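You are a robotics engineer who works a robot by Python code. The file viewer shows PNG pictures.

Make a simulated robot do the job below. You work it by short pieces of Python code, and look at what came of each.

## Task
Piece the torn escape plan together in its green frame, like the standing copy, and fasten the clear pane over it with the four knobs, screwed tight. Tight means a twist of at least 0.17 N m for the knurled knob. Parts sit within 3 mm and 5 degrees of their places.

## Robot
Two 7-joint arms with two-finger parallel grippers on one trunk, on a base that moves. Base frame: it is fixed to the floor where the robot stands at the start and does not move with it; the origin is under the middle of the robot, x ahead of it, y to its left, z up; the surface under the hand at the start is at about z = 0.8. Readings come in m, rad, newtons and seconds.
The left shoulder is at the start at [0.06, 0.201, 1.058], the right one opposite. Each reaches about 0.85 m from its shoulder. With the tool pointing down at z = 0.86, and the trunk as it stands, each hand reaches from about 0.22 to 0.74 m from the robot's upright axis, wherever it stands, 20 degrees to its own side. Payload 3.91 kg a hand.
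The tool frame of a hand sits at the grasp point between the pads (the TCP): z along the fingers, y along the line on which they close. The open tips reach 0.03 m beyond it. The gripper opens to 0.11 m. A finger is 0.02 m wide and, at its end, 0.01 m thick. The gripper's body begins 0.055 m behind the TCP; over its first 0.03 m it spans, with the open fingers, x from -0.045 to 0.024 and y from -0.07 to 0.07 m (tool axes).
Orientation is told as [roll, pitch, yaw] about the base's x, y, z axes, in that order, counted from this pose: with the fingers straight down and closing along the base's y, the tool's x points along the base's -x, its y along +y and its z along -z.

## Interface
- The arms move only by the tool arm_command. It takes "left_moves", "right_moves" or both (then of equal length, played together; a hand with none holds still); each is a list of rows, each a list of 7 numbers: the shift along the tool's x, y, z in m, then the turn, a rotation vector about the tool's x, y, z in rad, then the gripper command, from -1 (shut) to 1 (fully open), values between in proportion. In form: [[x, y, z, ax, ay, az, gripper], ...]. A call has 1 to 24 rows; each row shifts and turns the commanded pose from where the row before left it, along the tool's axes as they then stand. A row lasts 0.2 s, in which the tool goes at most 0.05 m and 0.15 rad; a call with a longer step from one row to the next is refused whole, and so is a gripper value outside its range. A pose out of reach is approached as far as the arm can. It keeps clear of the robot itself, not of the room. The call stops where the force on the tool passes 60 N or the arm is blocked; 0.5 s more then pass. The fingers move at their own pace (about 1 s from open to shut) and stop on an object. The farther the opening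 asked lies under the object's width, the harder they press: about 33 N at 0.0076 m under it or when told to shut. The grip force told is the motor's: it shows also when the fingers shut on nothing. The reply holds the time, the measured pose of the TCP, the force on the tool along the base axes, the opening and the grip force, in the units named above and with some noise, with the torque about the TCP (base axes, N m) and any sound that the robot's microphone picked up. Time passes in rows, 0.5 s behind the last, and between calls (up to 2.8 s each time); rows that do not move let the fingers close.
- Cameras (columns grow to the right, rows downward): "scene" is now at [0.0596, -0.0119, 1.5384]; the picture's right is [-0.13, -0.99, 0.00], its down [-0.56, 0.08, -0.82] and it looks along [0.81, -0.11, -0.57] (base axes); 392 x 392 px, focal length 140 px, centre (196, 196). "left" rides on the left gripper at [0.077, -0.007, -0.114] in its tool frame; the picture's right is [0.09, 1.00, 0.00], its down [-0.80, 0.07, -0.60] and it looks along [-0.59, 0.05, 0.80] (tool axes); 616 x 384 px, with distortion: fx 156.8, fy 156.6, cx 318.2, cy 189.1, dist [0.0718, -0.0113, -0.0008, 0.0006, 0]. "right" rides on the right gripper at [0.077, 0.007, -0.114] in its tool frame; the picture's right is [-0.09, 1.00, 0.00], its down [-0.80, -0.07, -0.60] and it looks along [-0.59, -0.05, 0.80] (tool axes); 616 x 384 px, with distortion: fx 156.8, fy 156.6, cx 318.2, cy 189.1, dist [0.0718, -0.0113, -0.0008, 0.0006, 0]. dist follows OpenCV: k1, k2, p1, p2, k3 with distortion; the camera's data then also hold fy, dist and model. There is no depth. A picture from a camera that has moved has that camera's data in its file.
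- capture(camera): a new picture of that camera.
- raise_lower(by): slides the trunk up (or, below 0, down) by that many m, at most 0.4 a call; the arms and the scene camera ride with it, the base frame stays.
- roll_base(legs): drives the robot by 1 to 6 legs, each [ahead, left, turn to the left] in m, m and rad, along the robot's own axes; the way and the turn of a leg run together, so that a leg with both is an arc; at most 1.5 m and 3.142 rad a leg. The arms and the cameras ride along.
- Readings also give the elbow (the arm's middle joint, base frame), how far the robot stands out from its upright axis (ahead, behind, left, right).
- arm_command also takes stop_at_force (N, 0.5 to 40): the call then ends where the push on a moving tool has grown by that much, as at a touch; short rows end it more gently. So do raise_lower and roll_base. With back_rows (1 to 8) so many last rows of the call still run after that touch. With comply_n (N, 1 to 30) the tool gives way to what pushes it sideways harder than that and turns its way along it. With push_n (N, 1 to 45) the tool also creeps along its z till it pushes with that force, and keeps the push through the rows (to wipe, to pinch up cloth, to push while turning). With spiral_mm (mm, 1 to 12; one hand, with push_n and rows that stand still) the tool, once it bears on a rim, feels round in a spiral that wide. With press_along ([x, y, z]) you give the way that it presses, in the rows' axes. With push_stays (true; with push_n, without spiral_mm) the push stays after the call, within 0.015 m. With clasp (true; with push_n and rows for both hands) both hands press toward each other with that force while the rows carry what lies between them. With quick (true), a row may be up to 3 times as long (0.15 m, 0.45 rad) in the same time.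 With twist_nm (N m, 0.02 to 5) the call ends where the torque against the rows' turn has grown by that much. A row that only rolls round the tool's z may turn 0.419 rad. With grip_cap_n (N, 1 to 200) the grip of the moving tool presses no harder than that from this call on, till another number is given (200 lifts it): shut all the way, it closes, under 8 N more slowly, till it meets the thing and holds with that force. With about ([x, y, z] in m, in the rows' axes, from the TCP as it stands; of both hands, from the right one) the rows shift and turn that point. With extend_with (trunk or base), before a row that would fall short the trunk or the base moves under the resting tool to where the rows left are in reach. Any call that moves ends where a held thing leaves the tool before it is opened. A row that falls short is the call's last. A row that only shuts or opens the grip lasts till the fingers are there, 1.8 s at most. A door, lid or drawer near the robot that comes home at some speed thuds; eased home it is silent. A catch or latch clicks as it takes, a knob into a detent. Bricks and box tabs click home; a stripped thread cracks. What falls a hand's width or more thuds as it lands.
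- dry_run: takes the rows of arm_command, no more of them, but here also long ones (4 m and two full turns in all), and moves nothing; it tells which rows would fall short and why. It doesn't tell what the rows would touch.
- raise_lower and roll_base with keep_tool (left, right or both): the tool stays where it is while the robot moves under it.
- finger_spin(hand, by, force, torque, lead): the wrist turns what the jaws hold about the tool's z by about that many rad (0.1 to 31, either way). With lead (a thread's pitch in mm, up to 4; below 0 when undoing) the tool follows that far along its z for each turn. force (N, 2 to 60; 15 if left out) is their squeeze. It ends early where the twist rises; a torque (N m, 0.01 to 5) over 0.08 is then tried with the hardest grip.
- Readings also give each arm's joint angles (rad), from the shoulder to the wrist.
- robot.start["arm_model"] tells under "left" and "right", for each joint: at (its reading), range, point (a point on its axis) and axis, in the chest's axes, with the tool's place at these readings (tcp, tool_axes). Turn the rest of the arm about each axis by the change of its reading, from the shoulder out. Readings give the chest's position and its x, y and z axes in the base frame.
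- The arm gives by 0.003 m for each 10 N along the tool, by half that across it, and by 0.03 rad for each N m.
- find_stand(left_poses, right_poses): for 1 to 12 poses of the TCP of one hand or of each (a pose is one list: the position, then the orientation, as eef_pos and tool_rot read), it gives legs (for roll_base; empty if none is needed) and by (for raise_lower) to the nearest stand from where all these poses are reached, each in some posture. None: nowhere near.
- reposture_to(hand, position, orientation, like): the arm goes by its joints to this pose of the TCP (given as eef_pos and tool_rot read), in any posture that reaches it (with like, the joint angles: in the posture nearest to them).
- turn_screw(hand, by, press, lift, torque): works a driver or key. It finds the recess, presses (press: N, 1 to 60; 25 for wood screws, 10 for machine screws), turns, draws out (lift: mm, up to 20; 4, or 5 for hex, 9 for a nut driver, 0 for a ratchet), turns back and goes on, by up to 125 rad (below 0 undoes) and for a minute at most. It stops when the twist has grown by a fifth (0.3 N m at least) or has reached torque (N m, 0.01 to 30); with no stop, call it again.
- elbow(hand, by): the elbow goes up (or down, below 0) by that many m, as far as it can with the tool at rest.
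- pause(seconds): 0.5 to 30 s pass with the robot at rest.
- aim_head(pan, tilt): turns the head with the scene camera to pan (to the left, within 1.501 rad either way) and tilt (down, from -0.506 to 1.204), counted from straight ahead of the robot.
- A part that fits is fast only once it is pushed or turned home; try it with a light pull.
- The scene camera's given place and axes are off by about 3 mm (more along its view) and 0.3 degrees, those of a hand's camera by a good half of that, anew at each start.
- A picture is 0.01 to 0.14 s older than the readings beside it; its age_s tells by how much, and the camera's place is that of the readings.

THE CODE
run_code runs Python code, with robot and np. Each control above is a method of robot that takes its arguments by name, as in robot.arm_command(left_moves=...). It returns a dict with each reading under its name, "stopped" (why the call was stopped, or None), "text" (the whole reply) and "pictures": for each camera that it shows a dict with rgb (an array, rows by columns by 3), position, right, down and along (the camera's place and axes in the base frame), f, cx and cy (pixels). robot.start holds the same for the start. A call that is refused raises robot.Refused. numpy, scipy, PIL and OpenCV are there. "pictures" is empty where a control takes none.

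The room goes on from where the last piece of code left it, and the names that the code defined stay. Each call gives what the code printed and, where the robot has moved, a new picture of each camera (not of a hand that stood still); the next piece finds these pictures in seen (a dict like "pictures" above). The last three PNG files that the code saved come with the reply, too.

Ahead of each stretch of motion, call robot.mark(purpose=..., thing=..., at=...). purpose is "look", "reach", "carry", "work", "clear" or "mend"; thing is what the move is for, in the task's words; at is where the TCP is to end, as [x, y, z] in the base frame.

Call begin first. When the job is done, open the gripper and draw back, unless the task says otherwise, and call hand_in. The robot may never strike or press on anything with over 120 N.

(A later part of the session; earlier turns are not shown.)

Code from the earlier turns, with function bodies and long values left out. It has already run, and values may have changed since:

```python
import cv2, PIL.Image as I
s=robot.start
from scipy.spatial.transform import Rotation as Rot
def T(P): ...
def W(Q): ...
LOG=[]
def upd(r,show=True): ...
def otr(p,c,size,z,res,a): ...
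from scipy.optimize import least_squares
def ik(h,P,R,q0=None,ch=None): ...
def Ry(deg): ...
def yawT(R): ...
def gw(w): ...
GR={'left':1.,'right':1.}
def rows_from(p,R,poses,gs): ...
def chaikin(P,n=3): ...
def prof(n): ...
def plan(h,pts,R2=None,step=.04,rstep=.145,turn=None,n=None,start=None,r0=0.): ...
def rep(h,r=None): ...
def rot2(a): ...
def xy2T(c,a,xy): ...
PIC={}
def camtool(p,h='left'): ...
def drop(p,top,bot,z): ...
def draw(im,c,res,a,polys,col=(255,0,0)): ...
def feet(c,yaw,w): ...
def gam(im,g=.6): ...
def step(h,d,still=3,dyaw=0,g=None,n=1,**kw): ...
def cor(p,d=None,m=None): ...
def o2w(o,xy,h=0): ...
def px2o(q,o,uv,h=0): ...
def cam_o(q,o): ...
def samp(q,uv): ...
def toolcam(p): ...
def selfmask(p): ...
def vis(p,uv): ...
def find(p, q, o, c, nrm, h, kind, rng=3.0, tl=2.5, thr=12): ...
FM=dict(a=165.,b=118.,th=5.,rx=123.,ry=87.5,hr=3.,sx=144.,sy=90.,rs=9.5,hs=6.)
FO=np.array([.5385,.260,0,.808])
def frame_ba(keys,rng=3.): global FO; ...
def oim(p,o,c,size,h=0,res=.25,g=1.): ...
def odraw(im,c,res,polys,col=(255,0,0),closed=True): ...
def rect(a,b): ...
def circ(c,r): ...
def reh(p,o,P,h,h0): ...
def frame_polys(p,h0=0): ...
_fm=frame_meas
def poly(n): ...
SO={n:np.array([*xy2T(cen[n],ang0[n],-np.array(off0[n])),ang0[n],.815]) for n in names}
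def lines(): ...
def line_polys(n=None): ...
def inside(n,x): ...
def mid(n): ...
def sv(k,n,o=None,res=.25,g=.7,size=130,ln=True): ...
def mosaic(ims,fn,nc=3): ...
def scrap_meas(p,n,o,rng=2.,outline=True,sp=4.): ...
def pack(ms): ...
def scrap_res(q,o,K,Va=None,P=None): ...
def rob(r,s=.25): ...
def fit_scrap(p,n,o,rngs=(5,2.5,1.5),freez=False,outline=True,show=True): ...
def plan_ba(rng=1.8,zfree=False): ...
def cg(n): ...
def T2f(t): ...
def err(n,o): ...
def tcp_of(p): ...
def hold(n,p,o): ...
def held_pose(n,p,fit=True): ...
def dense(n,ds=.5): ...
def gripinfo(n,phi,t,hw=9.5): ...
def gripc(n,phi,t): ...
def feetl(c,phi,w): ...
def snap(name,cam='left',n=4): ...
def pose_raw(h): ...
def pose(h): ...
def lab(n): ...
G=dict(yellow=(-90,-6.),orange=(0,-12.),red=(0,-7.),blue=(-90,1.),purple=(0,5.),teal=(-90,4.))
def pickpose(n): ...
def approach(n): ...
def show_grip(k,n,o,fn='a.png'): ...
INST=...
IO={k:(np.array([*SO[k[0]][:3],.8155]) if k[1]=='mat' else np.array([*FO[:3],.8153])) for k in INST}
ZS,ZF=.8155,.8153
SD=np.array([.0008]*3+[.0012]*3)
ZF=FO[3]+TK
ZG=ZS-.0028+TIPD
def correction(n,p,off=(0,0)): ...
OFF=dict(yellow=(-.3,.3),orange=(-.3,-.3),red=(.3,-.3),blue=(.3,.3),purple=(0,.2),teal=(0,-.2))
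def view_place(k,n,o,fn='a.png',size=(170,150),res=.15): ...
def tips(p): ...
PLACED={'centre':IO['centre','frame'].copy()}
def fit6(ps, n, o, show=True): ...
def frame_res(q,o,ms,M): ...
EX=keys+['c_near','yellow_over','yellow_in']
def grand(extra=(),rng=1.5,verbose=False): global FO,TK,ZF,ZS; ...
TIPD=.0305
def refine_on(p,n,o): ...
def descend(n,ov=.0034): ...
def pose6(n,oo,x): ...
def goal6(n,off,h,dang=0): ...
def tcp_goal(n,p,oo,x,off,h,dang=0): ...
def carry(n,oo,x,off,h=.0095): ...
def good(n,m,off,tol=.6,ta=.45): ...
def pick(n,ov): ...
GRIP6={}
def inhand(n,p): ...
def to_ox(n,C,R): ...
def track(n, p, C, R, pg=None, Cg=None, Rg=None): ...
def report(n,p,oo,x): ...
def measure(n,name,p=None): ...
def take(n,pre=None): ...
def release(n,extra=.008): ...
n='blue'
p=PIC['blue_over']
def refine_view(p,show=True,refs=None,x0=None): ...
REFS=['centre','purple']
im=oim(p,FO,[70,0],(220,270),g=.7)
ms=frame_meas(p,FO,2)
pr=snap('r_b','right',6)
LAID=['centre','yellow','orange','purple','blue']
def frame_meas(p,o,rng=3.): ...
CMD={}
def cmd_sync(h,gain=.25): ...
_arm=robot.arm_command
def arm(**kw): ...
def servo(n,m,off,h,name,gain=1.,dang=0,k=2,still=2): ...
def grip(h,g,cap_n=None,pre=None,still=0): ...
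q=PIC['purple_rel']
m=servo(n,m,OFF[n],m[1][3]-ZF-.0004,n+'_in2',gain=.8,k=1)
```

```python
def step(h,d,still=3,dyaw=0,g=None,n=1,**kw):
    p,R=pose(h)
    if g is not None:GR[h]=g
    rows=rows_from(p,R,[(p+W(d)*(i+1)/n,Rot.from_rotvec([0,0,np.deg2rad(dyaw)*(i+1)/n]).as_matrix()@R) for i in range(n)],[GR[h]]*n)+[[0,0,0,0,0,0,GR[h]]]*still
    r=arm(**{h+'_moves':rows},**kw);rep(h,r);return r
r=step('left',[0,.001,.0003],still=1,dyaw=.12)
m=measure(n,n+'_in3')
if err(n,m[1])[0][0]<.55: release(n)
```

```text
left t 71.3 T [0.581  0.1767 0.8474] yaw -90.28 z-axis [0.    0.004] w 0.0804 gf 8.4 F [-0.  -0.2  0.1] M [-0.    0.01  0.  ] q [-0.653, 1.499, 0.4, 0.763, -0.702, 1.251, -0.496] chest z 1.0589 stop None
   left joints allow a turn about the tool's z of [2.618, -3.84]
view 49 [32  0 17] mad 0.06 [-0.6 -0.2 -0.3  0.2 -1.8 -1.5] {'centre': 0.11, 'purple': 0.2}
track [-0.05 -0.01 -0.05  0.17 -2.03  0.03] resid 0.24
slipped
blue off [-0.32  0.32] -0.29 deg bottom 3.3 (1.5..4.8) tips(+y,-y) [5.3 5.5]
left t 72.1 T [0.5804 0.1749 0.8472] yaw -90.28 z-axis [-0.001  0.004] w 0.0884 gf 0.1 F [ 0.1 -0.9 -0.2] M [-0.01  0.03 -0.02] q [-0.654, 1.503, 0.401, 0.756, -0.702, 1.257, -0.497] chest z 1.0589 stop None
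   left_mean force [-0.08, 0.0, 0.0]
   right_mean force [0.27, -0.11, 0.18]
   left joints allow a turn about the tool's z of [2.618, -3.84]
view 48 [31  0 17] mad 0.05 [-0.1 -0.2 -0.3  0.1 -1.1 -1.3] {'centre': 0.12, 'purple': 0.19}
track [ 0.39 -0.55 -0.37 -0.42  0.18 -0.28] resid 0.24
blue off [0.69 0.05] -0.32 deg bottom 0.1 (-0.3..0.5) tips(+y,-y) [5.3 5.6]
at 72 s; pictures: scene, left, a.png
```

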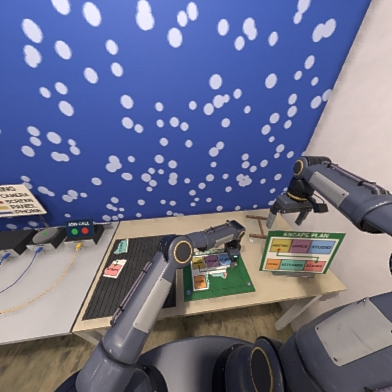

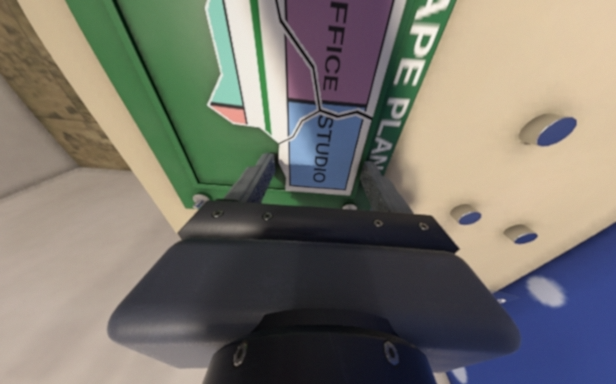

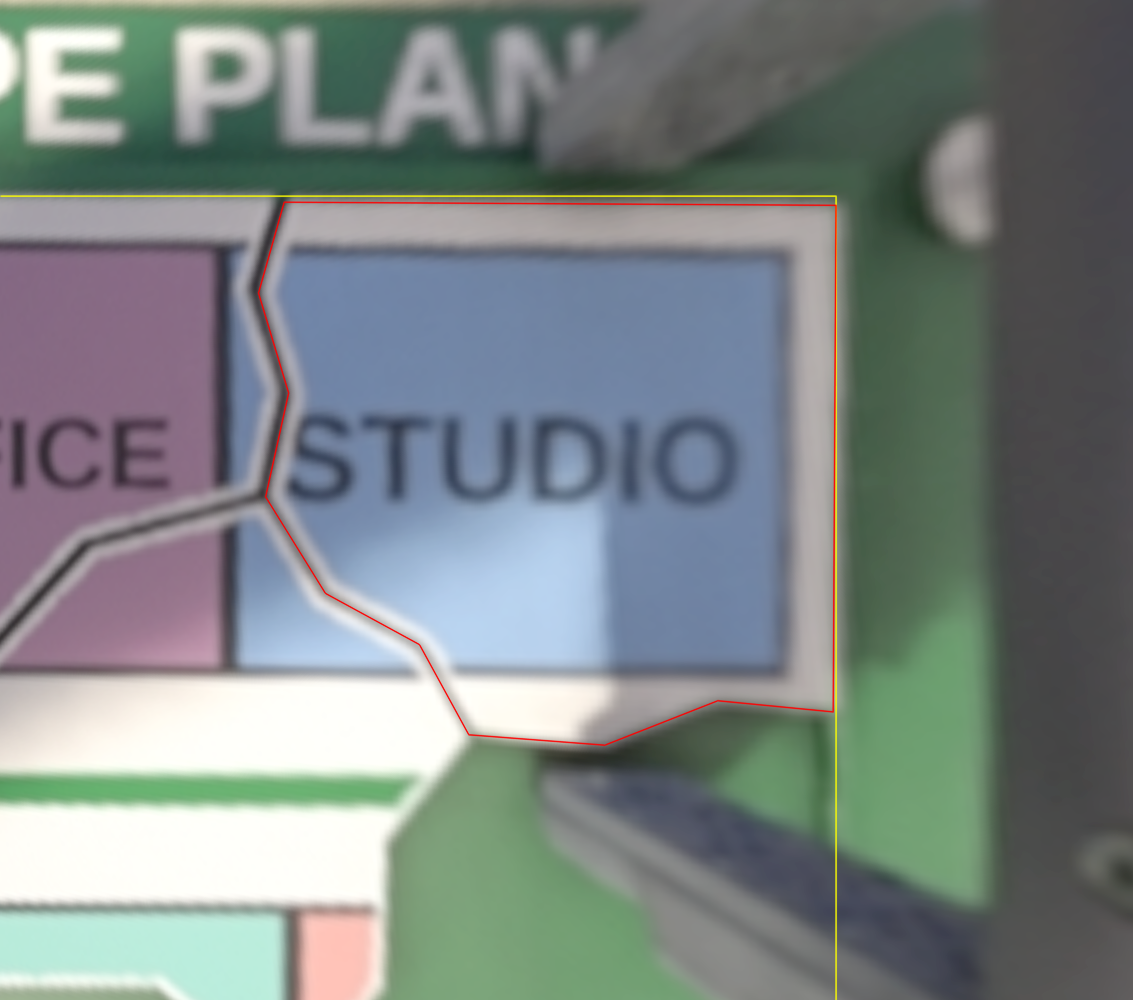

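```python
def go(h,pts,R2=None,g=None,step=.04,rstep=.145,turn=None,n=None,r0=0.,start=None,gdelay=0,**kw):
    if start is None:
        start=pose(h)
        if np.linalg.norm(np.array(pts[-1])-start[0])>.06 and h in CMD:start=CMD[h]
    p,R,out=plan(h,pts,R2,step,rstep,turn,n,start,r0)
    g0=GR[h]
    if g is not None:GR[h]=g
    rows=rows_from(p,R,out,[g0 if i<gdelay else GR[h] for i in range(len(out))])
    for i in range(0,len(rows),24):
        r=arm(**{h+'_moves':rows[i:i+24]},**kw)
        if r['stopped']:break
    rep(h,r);return r
def approach(n):
    c,yw,w=pickpose(n);p,R=pose('left');t=T(p);print('pick',c,yw,w)
    robot.mark(purpose='reach',thing=lab(n),at=W([*c,ZG]).tolist())
    go('left',[W([*t[:2],.90]),W([*c,.90]),W([*c,.863])],Ry(yw),g=gw(min(.11,w+.015)),turn=yw-yawT(R),r0=.08,gdelay=2)
    p=snap(n+'_hover');refine_on(p,n,SO[n]);INST[n,'mat'].append(n+'_hover')
    grand(EX,2.);show_grip(n+'_hover',n,SO[n]);print(gripinfo(n,*G[n]))
PLACED['blue']=fit_scrap(PIC['blue_rel'],'blue',np.r_[PLACED['blue'][:3],ZF],(1.5,),outline=False);print(err('blue',PLACED['blue']))
n='teal';G[n]=(-90,5.5)
approach(n)
```

```text
blue [ 0.5383  0.2599 -0.7489  0.8154] 39 mad 0.06
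(array([0.7905, 0.0098]), np.float64(-0.42307296831347685))
pick [0.7475 0.7713] 9.661201848532244 0.05134938288316398
left t 77.1 T [0.7464 0.7698 0.8638] yaw 9.53 z-axis [0.003  0.0005] w 0.0672 gf 0.1 F [ 0.1 -0.3 -0.6] M [-0.02  0.    0.03] q [0.248, 1.059, 0.052, 0.85, -0.421, 1.18, 0.087] chest z 1.058 stop None
   left joints allow a turn about the tool's z of [3.316, -3.142]
view on teal [ 2.9 -0.8  0.1  0.3  1.3  0.1]
mad 0.07244804368063053 FO [ 0.5377  0.2603 -0.3707  0.8099] z [0.8161 0.8155] {'a': 164.37, 'b': 117.38, 'th': 8.3, 'rx': 120.86, 'ry': 85.86, 'hr': 4.91, 'sx': 142.57, 'sy': 87.8, 'rs': 9.17, 'hs': 6.51, 'bb': 0.17, 'bs': -0.08} {'left': array([-0.1,  1.5,  0.4,  0.5, -2.3,  1.2]), 'right': array([ 1.2, -0.4,  1.7, -1.6,  1.3,  1.3]), 'scene': array([0., 0., 0., 0., 0., 0.])} {'X0': 112.71, 'Y0': 77.71, 'YA': 13.89, 'YB': -20.56, 'YG': -3.36, 'D1': -40.83, 'D2': 28.85, 'D3': -57.76, 'D4': 38.54, 'G1': -79.31, 'G2': 76.71, 'WX': 119.42, 'WY': 84.42, 'gap': 0.48, 'bo': 0.71, 'bl': 0.64}
('centre', 'frame') [ 0.5378  0.2599 -0.6175  0.8155] (array([0.3777, 0.0381]), np.float64(-0.24673559092786945))
('yellow', 'frame') [ 0.5374  0.2599 -0.5574  0.8155] (array([ 0.5886, -0.0018]), np.float64(-0.18671499626702825))
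('orange', 'frame') [ 0.5385  0.2597 -0.132   0.8155] (array([0.8364, 0.5153]), np.float64(0.23876595945341705))
[[ 26.2891  -3.5064  14.5346  -0.      -0.    ]
 [-25.0326  -3.866   14.9211   0.4171   0.4171]]
at 77 s; pictures: scene, left, a.png
```

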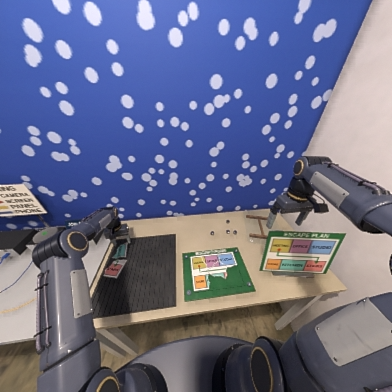

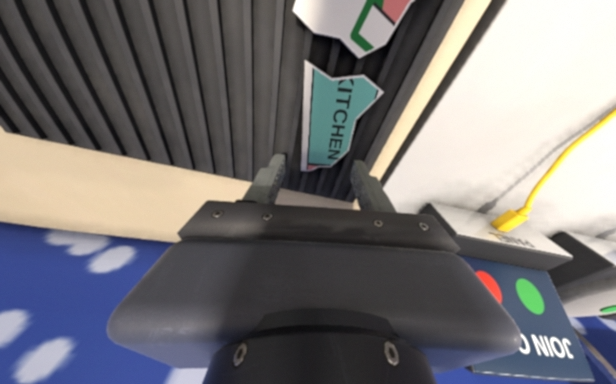

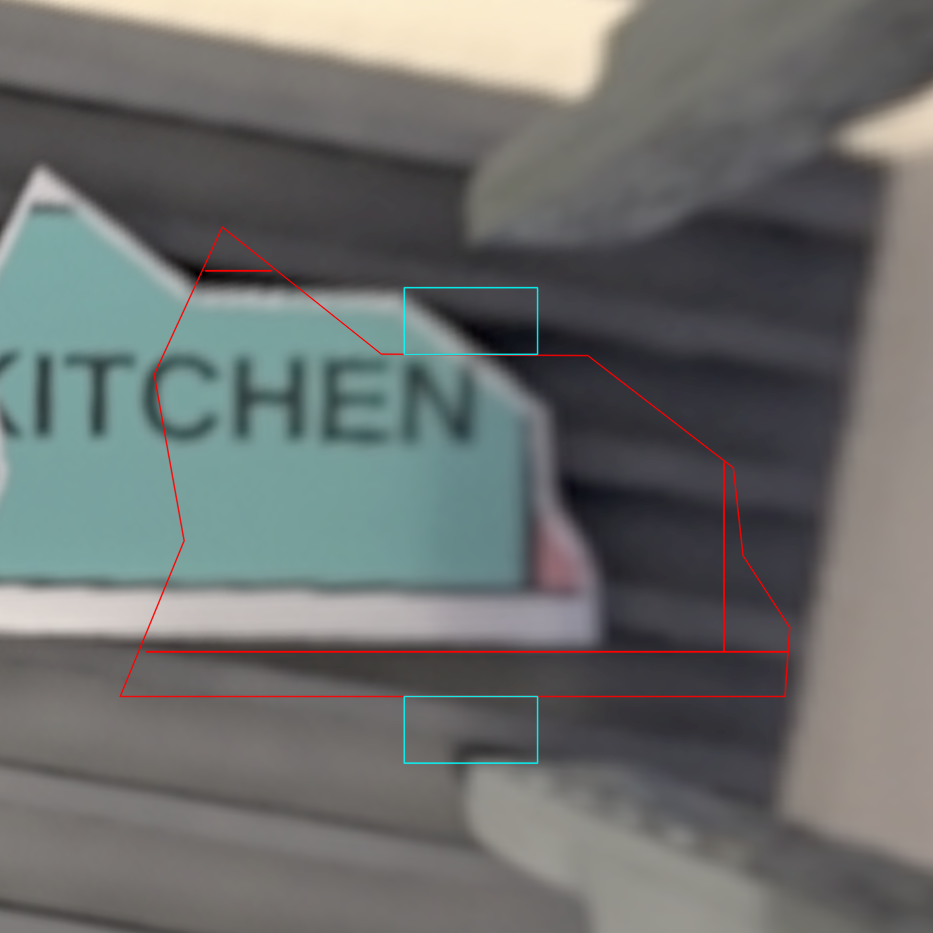

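```python
INST['teal','mat'].remove('teal_hover');PIC['teal_hover'].pop('d')
ks=['p1left','purple_hover','purple_grip','purple_rel','blue_hover','blue_grip','r_b','teal_hover']
ims=[draw(gam(otr(cor(PIC[k]),(.68,.76),(.2,.3),ZS,.0005,0)),(.68,.76),.0005,0,[xy2T(SO[j][:2],SO[j][2],poly(j)) for j in('teal','red')]) for k in ks]
mosaic(ims,'a.png',4)
for l in LOG[-30:]:
    ex=[k for k in l if k not in s and k not in('kw','left_mean force','right_mean force') and 'allow' not in k]
    if ex:print(l['clock'],{k:l[k] for k in ex})
```

```text
at 77 s; pictures: a.png
```

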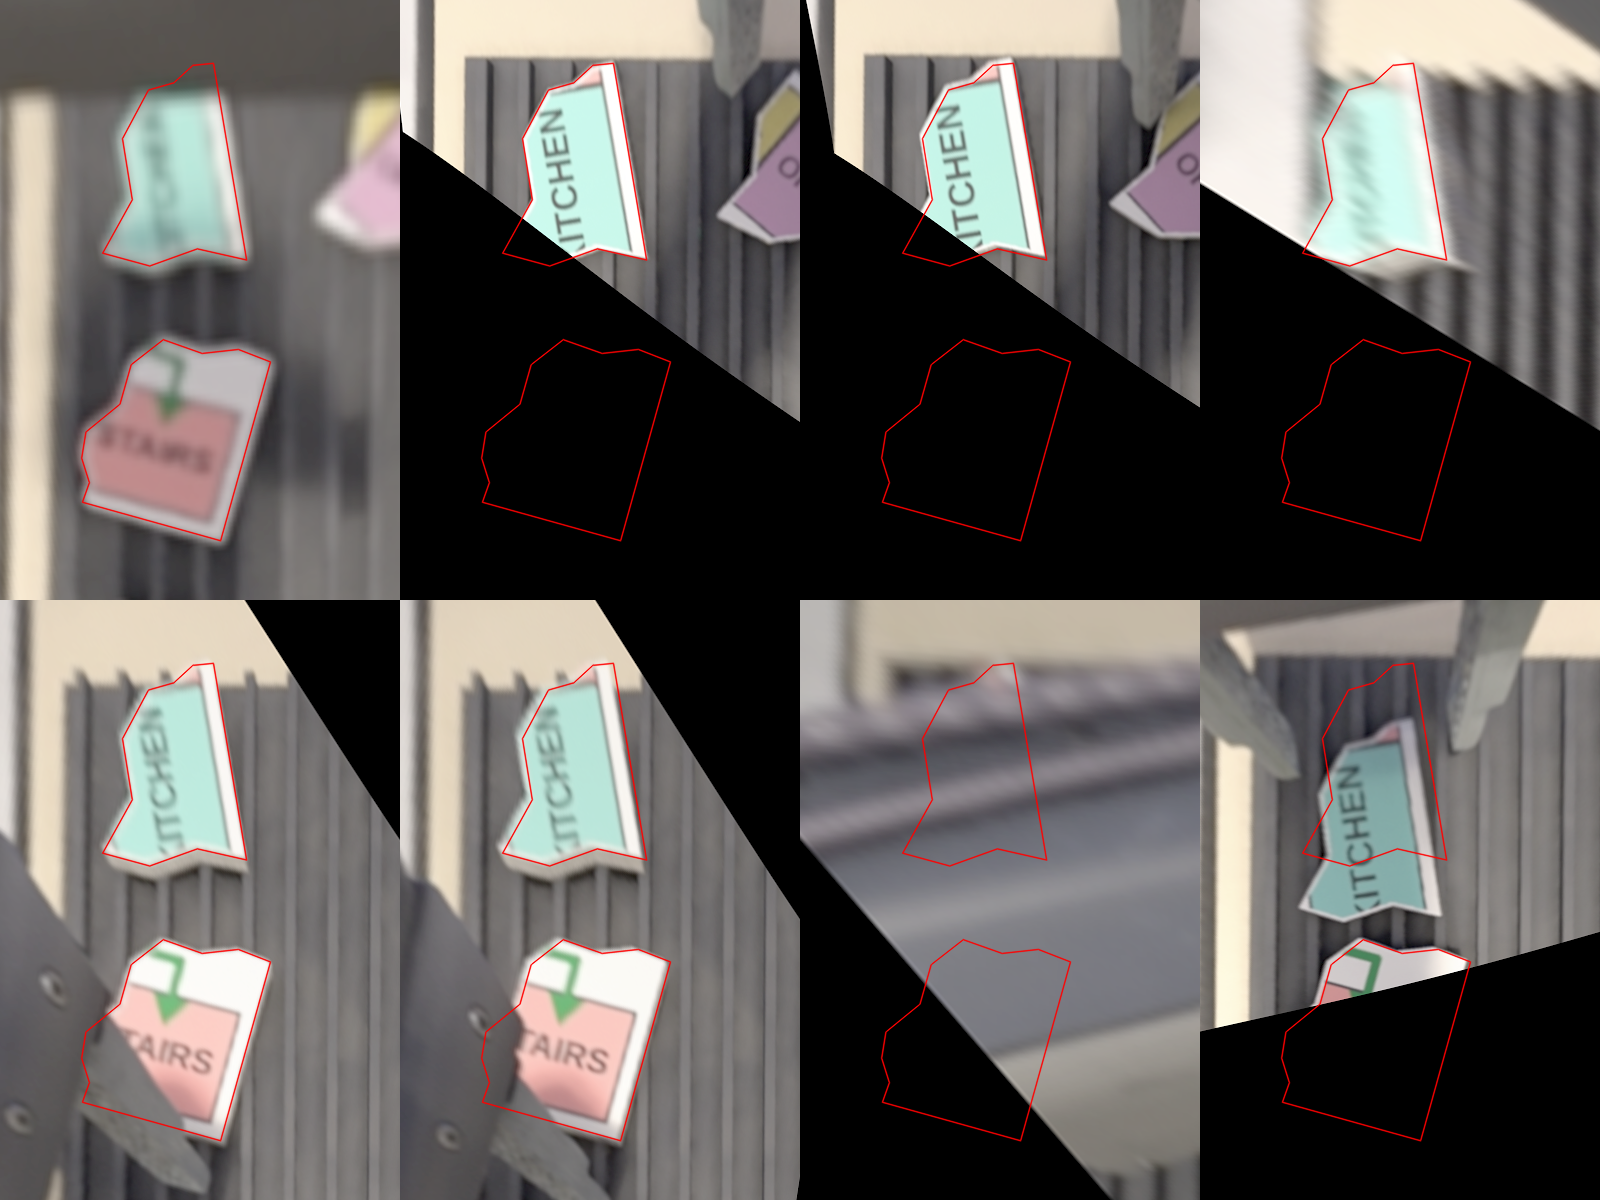

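```python
grand(EX,1.5)
p=PIC['teal_hover'];o=SO['teal'].copy();o[:2]+=[-.028,.003]
o=fit_scrap(p,'teal',o,(6,3,1.5));oo,x=fit6(p,'teal',o);SO['teal']=o;refine_on(p,'teal',o)
def descend(n,ov=.0034):
    c,yw,w=pickpose(n);t=T(pose('left')[0]);far=np.linalg.norm(t[:2]-c)>.005
    robot.mark(purpose='reach',thing=lab(n),at=W([*c,ZS-ov+TIPD]).tolist())
    r=go('left',([W([*c,t[2]-.004])] if far else [])+[W([*c,ZS-ov+TIPD])],Ry(yw),n=5 if far else 3)
    p=snap(n+'_low');refine_on(p,n,SO[n]);t=T(tcp_of(p)[0]);ovl=ZS-t[2]+TIPD
    assert np.abs(p['d'][:3]).max()<.003
    print('overlap %.1f'%(ovl*1000),'xy off',((t[:2]-c)*1000).round(1));return ovl
def carry(n,oo,x,off,h=.014):
    p=PIC[n+'_grip'];tp,tR=tcp_of(p);gp,gR=tcp_goal(n,p,oo,x,off,h)
    robot.mark(purpose='carry',thing=lab(n),at=(gp-[0,0,h-.003]).tolist())
    r=go('left',[[*tp[:2],.895],[*gp[:2],.895],gp],gR,step=.035,turn=FO[2]-oo[2],r0=.06)
    return measure(n,n+'_over')
OFF[n]=(1.3,-.3);LAID.append(n);REFS=['centre','purple','orange','yellow','blue']
oo,x,ok=pick(n,.003)
if ok: m=carry(n,oo,x,OFF[n])
```

```text
mad 0.07171273657019316 FO [ 0.5377  0.2604 -0.3252  0.8098] z [0.816  0.8154] {'a': 164.42, 'b': 117.42, 'th': 8.31, 'rx': 120.89, 'ry': 85.89, 'hr': 4.91, 'sx': 142.6, 'sy': 87.83, 'rs': 9.18, 'hs': 6.51, 'bb': 0.17, 'bs': -0.08} {'left': array([-0.2,  1.3,  0.3,  0.5, -1.9,  0.6]), 'right': array([ 1.2, -0.2,  1.7, -1.7,  1.5,  0.6]), 'scene': array([0., 0., 0., 0., 0., 0.])} {'X0': 112.68, 'Y0': 77.68, 'YA': 13.92, 'YB': -20.63, 'YG': -3.38, 'D1': -40.84, 'D2': 28.87, 'D3': -57.75, 'D4': 38.55, 'G1': -79.32, 'G2': 76.7, 'WX': 119.45, 'WY': 84.45, 'gap': 0.45, 'bo': 0.69, 'bl': 0.6}
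('centre', 'frame') [ 0.5378  0.26   -0.5713  0.8154] (array([0.3743, 0.0446]), np.float64(-0.2460873021724126))
('yellow', 'frame') [ 0.5374  0.2599 -0.5119  0.8154] (array([0.578 , 0.0112]), np.float64(-0.1867312004494579))
('orange', 'frame') [ 0.5385  0.2597 -0.0867  0.8154] (array([0.8237, 0.5025]), np.float64(0.23852474739112495))
teal [ 0.7099  0.8309 98.7558  0.816 ] 91 mad 0.13
teal err [-508.23  231.48] 99.10 deg h,a,b [-1.1   1.57  2.87] mad 0.10 {'k3': -1.0, 'k2': -0.3, 'k1': 0.1, 'c9': 0.8, 'c8': 1.1, 'c7': 0.1, 'c6': 0.4, 'o1': -1.2, 'o2': -2.4, 'o3': -4.1}
view on teal [-0.   0.1 -0.2  0.1 -0.  -0.1]
left t 78.3 T [0.7187 0.771  0.8421] yaw 8.90 z-axis [-0.0059  0.0052] w 0.0672 gf 0.1 F [ 0.7  1.2 -0.7] M [0.   0.01 0.02] q [0.288, 1.005, 0.072, 1.028, -0.464, 1.066, 0.119] chest z 1.0585 stop None
   left joints allow a turn about the tool's z of [3.316, -3.491]
view on teal [ 0.1  0.8  1.7 -0.1  0.2 -0.3]
overlap 3.5 xy off [0.2 0.3]
left t 80.1 T [0.7172 0.7702 0.8421] yaw 8.84 z-axis [-0.0026  0.0036] w 0.0501 gf 9.6 F [ 1.2 -0.2  0.1] M [-0.02 -0.03 -0.02] q [0.288, 1.002, 0.072, 1.033, -0.464, 1.063, 0.119] chest z 1.0585 stop None
   left_mean force [-0.18, 0.12, -0.03]
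   right_mean force [0.0, 0.0, 0.08]
   left joints allow a turn about the tool's z of [3.316, -3.491]
overlap 2.6 tilt in hand (deg) [ 1.22 -1.69]
left t 85.2 T [0.48   0.2578 0.8563] yaw -90.25 z-axis [-0.0249  0.0211] w 0.0498 gf 9.6 F [0.8 0.6 0. ] M [-0.   -0.04 -0.02] q [-0.548, 1.183, 0.44, 1.478, -0.791, 1.011, -0.19] chest z 1.0583 stop None
   left joints allow a turn about the tool's z of [2.967, -4.363]
view 31 [31] mad 0.09 [ 1.7 -0.2  0.1 -0.8 -0.  -0.2] {'centre': 0.11, 'purple': 0.17, 'orange': 0.06, 'yellow': 0.32}
track [-0.14 -0.04  0.37 -0.04  0.29  0.05] resid 0.30
slipped
teal off [1.39 1.35] 0.25 deg bottom 12.9 (12.6..13.2) tips(+y,-y) [14.7 16.1]
at 85 s; pictures: scene, left
```

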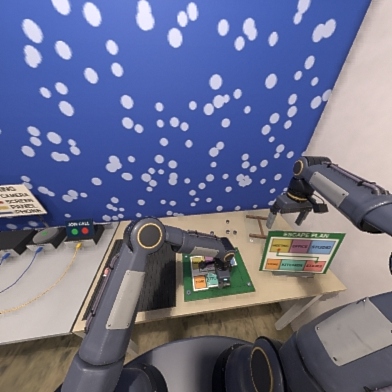

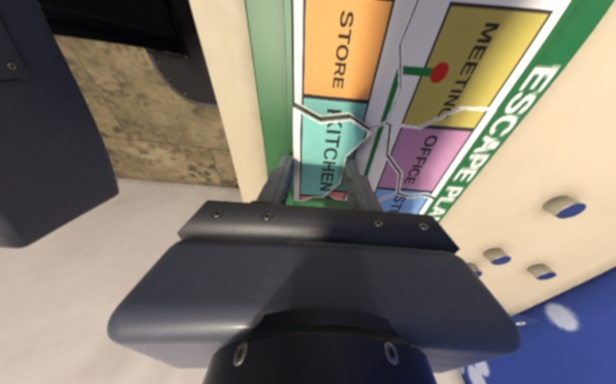

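```python
for k in('purple_hover','blue_hover'):fit6(PIC[k],'teal',IO['teal','mat'])
for k in('teal_hover','teal_low','teal_grip'):fit6(PIC[k],'teal',SO['teal'])
ims=[]
for k in('teal_hover','teal_low'):
    im=sv(k,'teal',SO['teal'],res=.16,size=125);ms=scrap_meas(PIC[k],'teal',SO['teal'],1.5,sp=3)
    odraw(im,np.round(mid('teal')/10)*10,.16,px2o(cor(PIC[k]),SO['teal'],np.array([q[5] for q in ms]))[:,None],(255,255,0));ims.append(im)
mosaic(ims,'a.png',2);view_place('teal_over',n,m[1],'b.png',size=(240,150),res=.17)
```

```text
teal err [-507.29  259.81] 100.01 deg h,a,b [-0.73  0.22  0.42] mad 0.03 {'k3': -0.7, 'k2': -0.6, 'k1': -0.6, 'c9': -0.5, 'c8': -0.4, 'c7': -0.6, 'c6': -0.5, 'o1': -0.7, 'o2': -0.9, 'o3': -1.2}
teal err [-508.09  262.27] 100.17 deg h,a,b [-1.25  0.1   0.08] mad 0.12 {'k3': -1.2, 'k2': -1.2, 'k1': -1.2, 'c9': -1.1, 'c8': -1.2, 'c7': -1.2, 'c6': -1.2, 'o1': -1.3, 'o2': -1.3, 'o3': -1.4}
teal err [-508.21  231.45] 99.10 deg h,a,b [-0.86  1.57  2.87] mad 0.10 {'k3': -0.7, 'k2': -0.1, 'k1': 0.3, 'c9': 1.0, 'c8': 1.3, 'c7': 0.3, 'c6': 0.7, 'o1': -0.9, 'o2': -2.2, 'o3': -3.9}
teal err [-508.28  231.44] 99.05 deg h,a,b [-0.31  0.64  1.1 ] mad 0.09 {'k3': -0.2, 'k2': 0.0, 'k1': 0.2, 'c9': 0.4, 'c8': 0.5, 'c7': 0.1, 'c6': 0.3, 'o1': -0.4, 'o2': -0.9, 'o3': -1.5}
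teal err [-507.64  230.55] 99.32 deg h,a,b [-0.02  1.02  1.68] mad 0.07 {'k3': 0.2, 'k2': 0.5, 'k1': 0.8, 'c9': 1.2, 'c8': 1.3, 'c7': 0.7, 'c6': 0.8, 'o1': -0.1, 'o2': -0.9, 'o3': -1.9}
at 85 s; pictures: a.png, b.png
```

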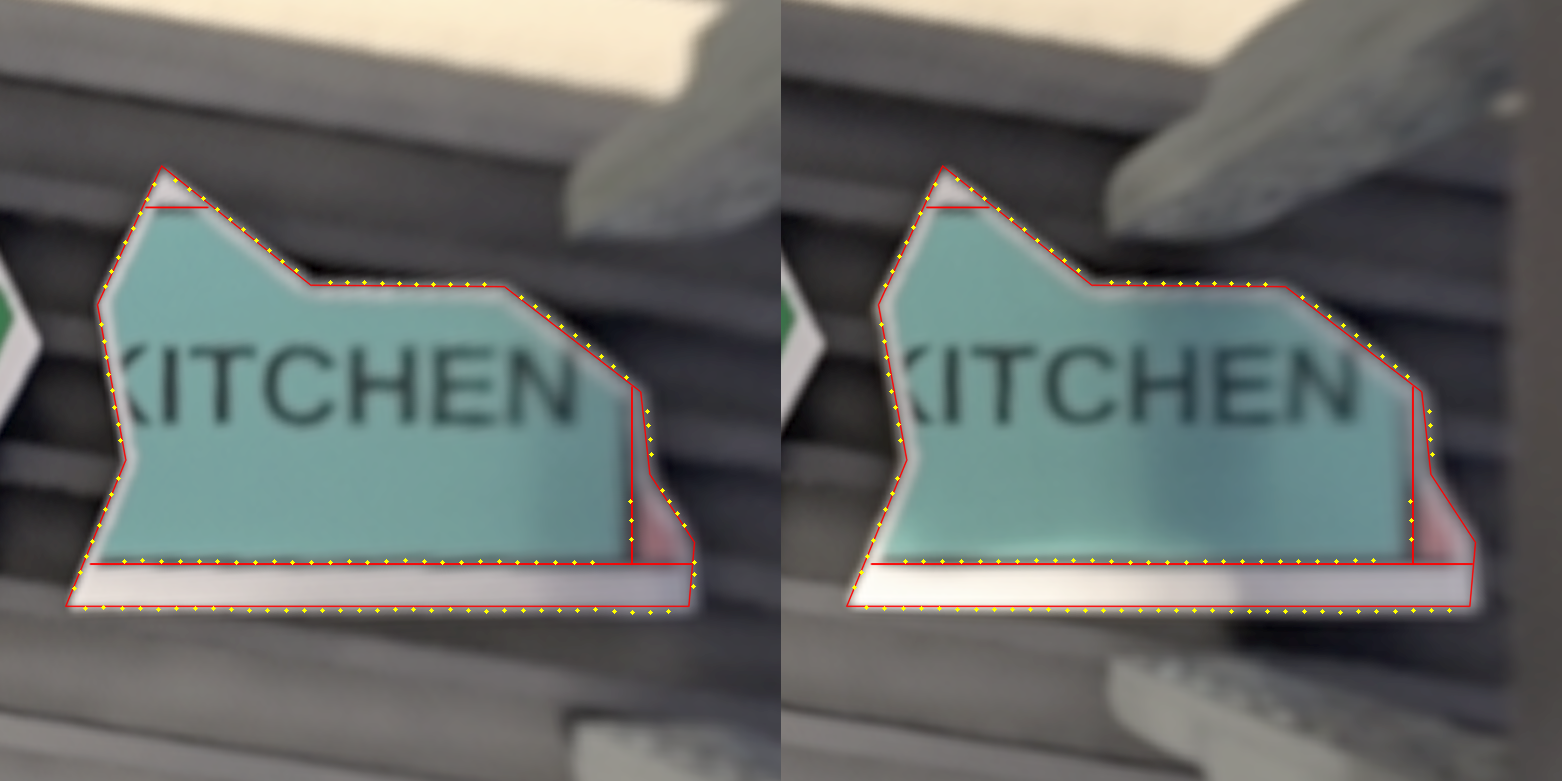

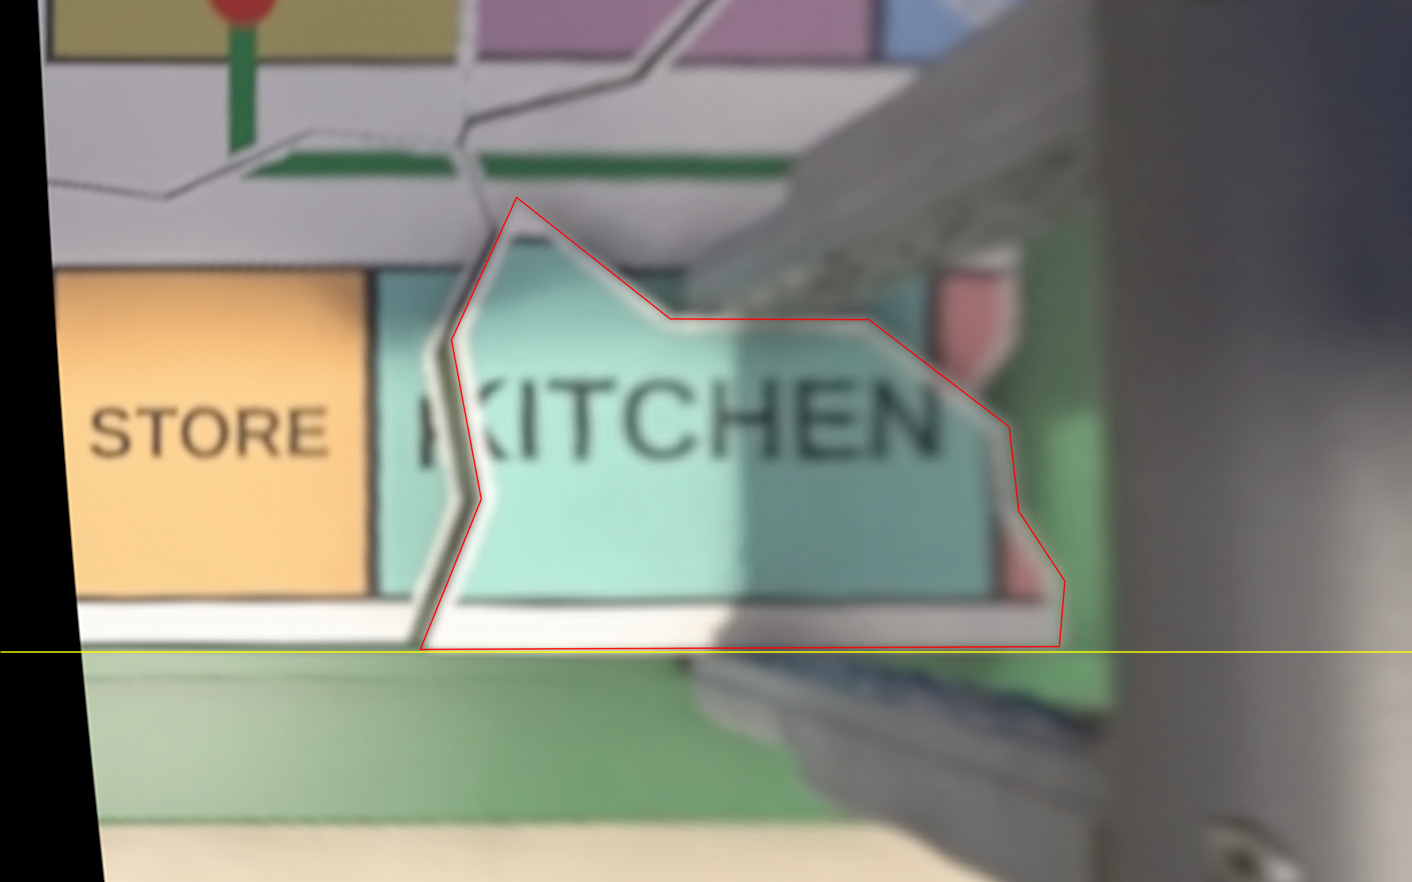

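```python
pg=PIC['teal_grip'];o=fit_scrap(pg,n,SO[n],(3,1.5),freez=True);GRIP6[n]=(pg,o,np.zeros(6));print('overlap',(o[3]-tcp_of(pg)[0][2]+TIPD)*1000)
def measure(n,name,p=None):
    p=p or snap(name);refine_view(p);C,R=inhand(n,p);C2,R2=track(n,p,C,R)
    if np.linalg.norm(C2-C)>.0006 or Rot.from_matrix(R2@R.T).magnitude()>.015:C,R=C2,R2;print('slipped')
    oo,x=to_ox(n,C,R);report(n,p,oo,x);return p,oo,x
REFS=['centre','purple','orange','blue']
m=measure(n,None,PIC['teal_over']);OFF[n]=(.8,-.5)
m=servo(n,m,OFF[n],.007,n+'_near',still=1,k=3)
```

```text
teal [ 0.7086  0.8303 98.8847  0.8169] 62 mad 0.10
overlap 3.539588244516084
view 31 [31] mad 0.10 [ 1.8 -0.1  0.1 -0.7 -0.5 -0.1] {'centre': 0.08, 'purple': 0.15, 'orange': 0.03}
track [-0.16 -0.06  0.39 -0.03  0.29  0.07] resid 0.30
teal off [1.31 1.62] 0.05 deg bottom 13.5 (12.3..15.2) tips(+y,-y) [14.8 16.2]
F [-0.1, 0.0, 0.6] M [-0.0231 -0.0216 -0.01  ] w 0.0498 None
view 28 [28] mad 0.10 [ 0.2 -1.6  0.8  0.  -1.3  0.7] {'centre': 0.04, 'purple': 0.1, 'orange': 0.04}
track [-0.17 -0.06  0.43  0.05  0.33  0.08] resid 0.27
teal off [0.98 0.38] 0.13 deg bottom 7.6 (7.3..7.9) tips(+y,-y) [9.6 9.6]
at 86 s; pictures: scene, left
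```

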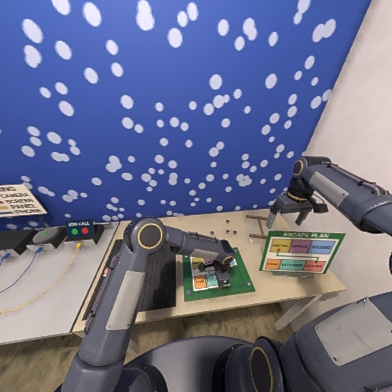

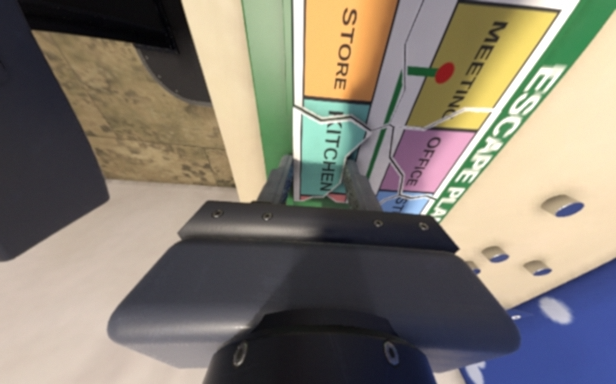

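```python
OFF[n]=(.55,-.3)
m=servo(n,m,OFF[n],.0038,n+'_in',gain=1.)
if good(n,m,OFF[n],.6) and m[1][3]-ZF<.0043: release(n)
```

```text
F [0.43, 0.33, -0.03] M [0.0273 0.0125 0.    ] w 0.0498 None
view 26 [26] mad 0.07 [ 0.3 -0.1 -0.4 -0.1 -1.2 -0.2] {'centre': 0.04, 'purple': 0.09, 'orange': 0.07}
track [-0.17 -0.05  0.44  0.06  0.33  0.07] resid 0.27
teal off [ 1.27 -0.62] 0.09 deg bottom 4.2 (3.9..4.5) tips(+y,-y) [6.5 6.1]
at 87 s; pictures: scene, left
```

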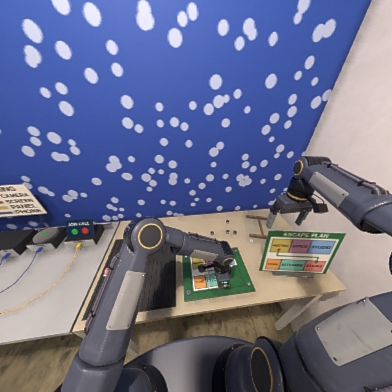

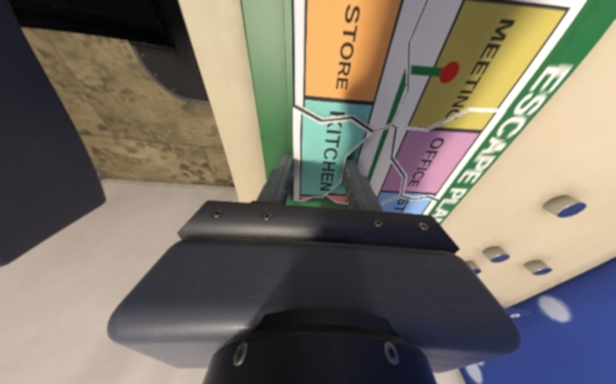

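```python
OFF[n]=(-.1,-.3)
m=servo(n,m,OFF[n],.0039,n+'_in2',gain=1.,k=1,still=1)
if good(n,m,OFF[n],.7) and m[1][3]-ZF<.0045: release(n)
```

```text
F [0.6, -0.9, -0.1] M [0.0057 0.0356 0.01  ] w 0.0498 None
view 26 [26] mad 0.08 [ 1.3  0.6  0.4 -0.7 -1.1 -0.5] {'centre': 0.04, 'purple': 0.1, 'orange': 0.07}
track [-0.18 -0.06  0.46  0.03  0.34  0.06] resid 0.27
teal off [-0.06 -0.54] -0.42 deg bottom 3.4 (3.3..3.6) tips(+y,-y) [5.7 5.4]
left t 88.3 T [0.4774 0.261  0.8464] yaw -90.74 z-axis [ 0.004  -0.0011] w 0.0578 gf 0.0 F [ 0.5 -0.3  0.3] M [-0.01 -0.05 -0.01] q [-0.553, 1.178, 0.419, 1.529, -0.827, 0.939, -0.157] chest z 1.0583 stop None
   left_mean force [0.02, -0.26, -0.21]
   right_mean force [-0.17, 0.41, 0.09]
   left joints allow a turn about the tool's z of [2.967, -4.363]
view 25 [25] mad 0.11 [ 1.3  0.9  0.6 -0.3 -0.4 -1.1] {'centre': 0.06, 'purple': 0.12, 'orange': 0.19}
track [-0.03 -0.24 -0.29 -0.35  0.35 -0.33] resid 0.30
teal off [-0.13 -0.54] -0.38 deg bottom 0.2 (-0.2..0.7) tips(+y,-y) [6.  5.8]
at 88 s; pictures: scene, left, a.png
```

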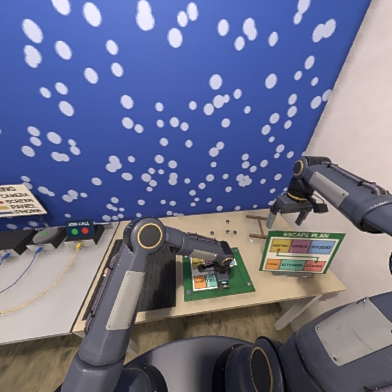

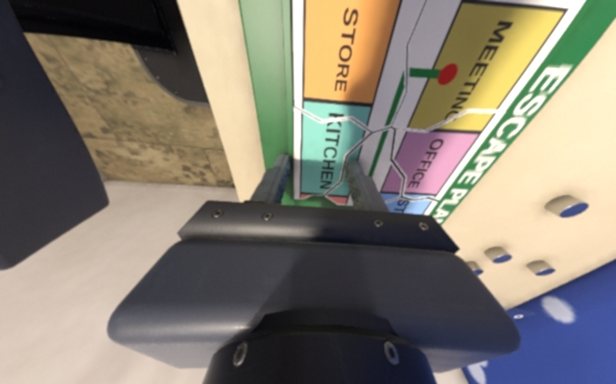

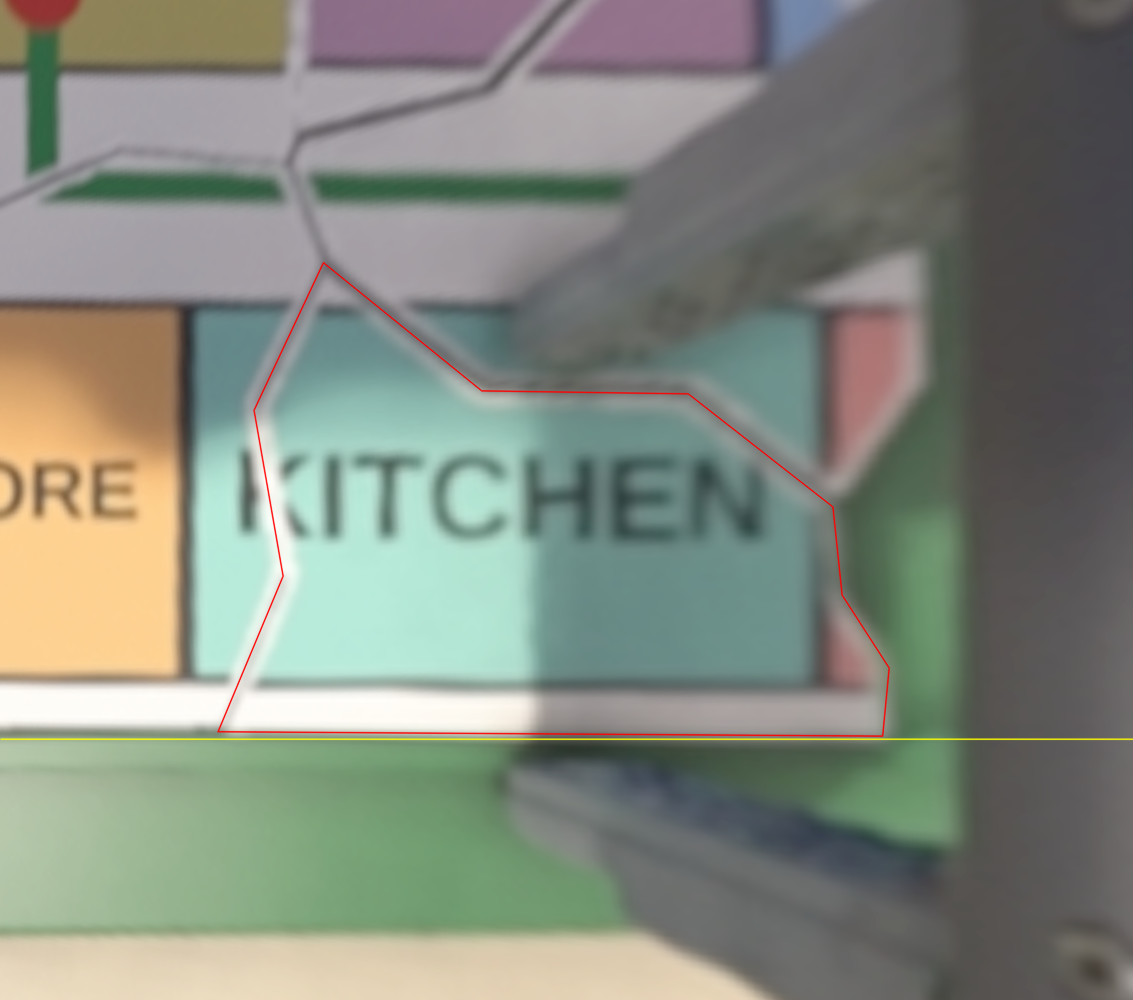

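```python
PLACED['teal']=np.r_[PLACED['teal'][:3],ZF]
n='red';G[n]=(0,-8.5)
c,yw,w=pickpose(n);p,R=pose('left');t=T(p)
robot.mark(purpose='reach',thing=lab(n),at=W([*c,ZG]).tolist())
go('left',[W([*t[:2],.90]),W([*c,.90]),W([*c,.863])],Ry(yw),g=gw(min(.11,w+.015)),turn=yw-yawT(R),r0=.08,gdelay=2)
p=snap(n+'_hover');print(SO[n]);o=fit_scrap(p,n,SO[n]);show_grip(n+'_hover',n,o)
```

```text
left t 92.3 T [0.604  0.7796 0.8641] yaw -15.39 z-axis [ 0.0029 -0.0008] w 0.0937 gf 0.0 F [-0.5 -0.3 -0.2] M [-0.01  0.    0.04] q [0.405, 0.684, 0.122, 1.573, -0.555, 0.85, -0.225] chest z 1.0569 stop None
   left joints allow a turn about the tool's z of [3.142, -4.363]
[  0.6728   0.8426 -15.544    0.816 ]
red [  0.6737   0.8431 -15.41     0.816 ] 115 mad 0.10
at 92 s; pictures: scene, left, a.png
```

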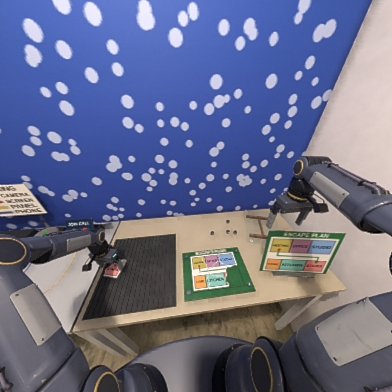

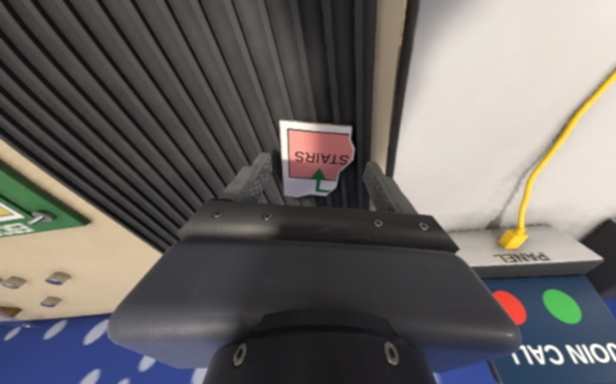

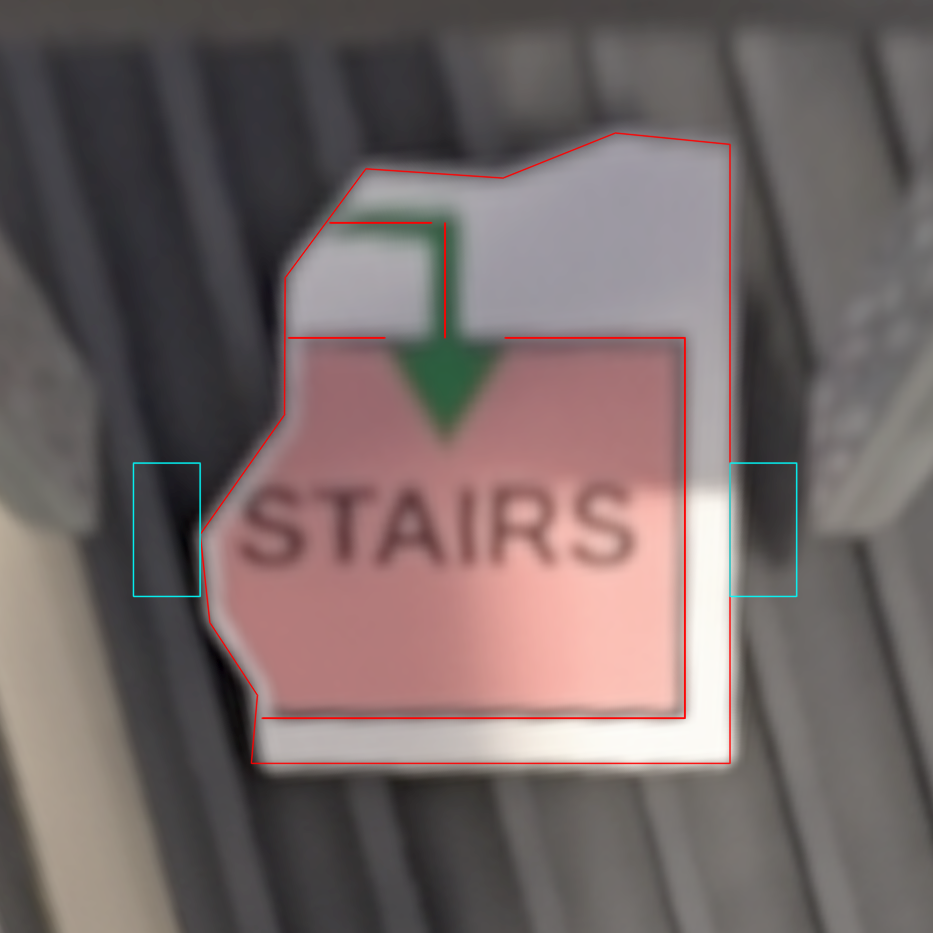

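```python
refine_on(p,n,SO[n]);INST[n,'mat'].append(n+'_hover');grand(EX,1.5)
OFF[n]=(.45,-.35);LAID.append(n);REFS=['centre','orange','teal']
oo,x,ok=pick(n,.003)
if ok: m=carry(n,oo,x,OFF[n])
```

```text
view on red [-0.4 -0.6 -1.2 -0.3 -0.5  0.3]
mad 0.07255118226515833 FO [ 0.5377  0.2604 -0.3463  0.8099] z [0.8161 0.8155] {'a': 164.39, 'b': 117.41, 'th': 8.54, 'rx': 120.88, 'ry': 85.88, 'hr': 4.89, 'sx': 142.59, 'sy': 87.83, 'rs': 9.17, 'hs': 6.5, 'bb': 0.17, 'bs': -0.06} {'left': array([-0.2,  1.4,  0.2,  0.4, -2.2,  0.9]), 'right': array([ 1.2, -0.3,  1.6, -1.8,  1.4,  0.9]), 'scene': array([0., 0., 0., 0., 0., 0.])} {'X0': 112.66, 'Y0': 77.66, 'YA': 13.91, 'YB': -20.62, 'YG': -3.38, 'D1': -40.84, 'D2': 28.83, 'D3': -57.75, 'D4': 38.5, 'G1': -79.31, 'G2': 76.69, 'WX': 119.44, 'WY': 84.44, 'gap': 0.44, 'bo': 0.69, 'bl': 0.6}
('centre', 'frame') [ 0.5378  0.26   -0.5843  0.8155] (array([0.4026, 0.0429]), np.float64(-0.23802772484350498))
('yellow', 'frame') [ 0.5374  0.26   -0.5311  0.8155] (array([0.5648, 0.0328]), np.float64(-0.184779956068013))
('orange', 'frame') [ 0.5384  0.2597 -0.1194  0.8155] (array([0.8154, 0.4717]), np.float64(0.22694788771573826))
left t 93.8 T [0.6017 0.7782 0.8425] yaw -15.62 z-axis [-0.0014  0.0025] w 0.0937 gf 0.0 F [-0.1 -0.5  0.2] M [-0.03  0.04 -0.03] q [0.405, 0.724, 0.105, 1.581, -0.571, 0.805, -0.211] chest z 1.0568 stop None
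   left joints allow a turn about the tool's z of [3.142, -4.363]
view on red [ 0.   1.   0.9 -0.3 -0.1  0.3]
overlap 3.9 xy off [-1.1 -1.1]
left t 95.5 T [0.6035 0.7786 0.843 ] yaw -15.56 z-axis [-0.0066 -0.0013] w 0.0782 gf 7.1 F [-0.2  0.8 -0.2] M [-0.   -0.04 -0.05] q [0.405, 0.728, 0.106, 1.571, -0.569, 0.815, -0.216] chest z 1.0568 stop None
   left joints allow a turn about the tool's z of [3.142, -4.363]
overlap 3.7 tilt in hand (deg) [ 0.14 -0.15]
left t 100.6 T [0.4878 0.18   0.8572] yaw -1.24 z-axis [-0.006   0.0001] w 0.0781 gf 9.2 F [ 0.5  0.  -0.7] M [-0.04  0.02 -0.01] q [-0.827, 1.29, 0.173, 1.175, -0.445, 1.016, 1.176] chest z 1.0563 stop None
   left joints allow a turn about the tool's z of [4.538, -2.443]
view 99 [32 35  0 32] mad 0.09 [-0.4 -0.9  0.7 -0.8 -0.5  0.6] {'centre': 0.02, 'orange': 0.16, 'teal': 0.07}
track [ 0.01  0.    0.03 -0.07  0.24  0.03] resid 0.25
red off [0.97 0.6 ] -0.05 deg bottom 13.9 (13.6..14.2) tips(+y,-y) [16.  15.9]
at 101 s; pictures: scene, left
```

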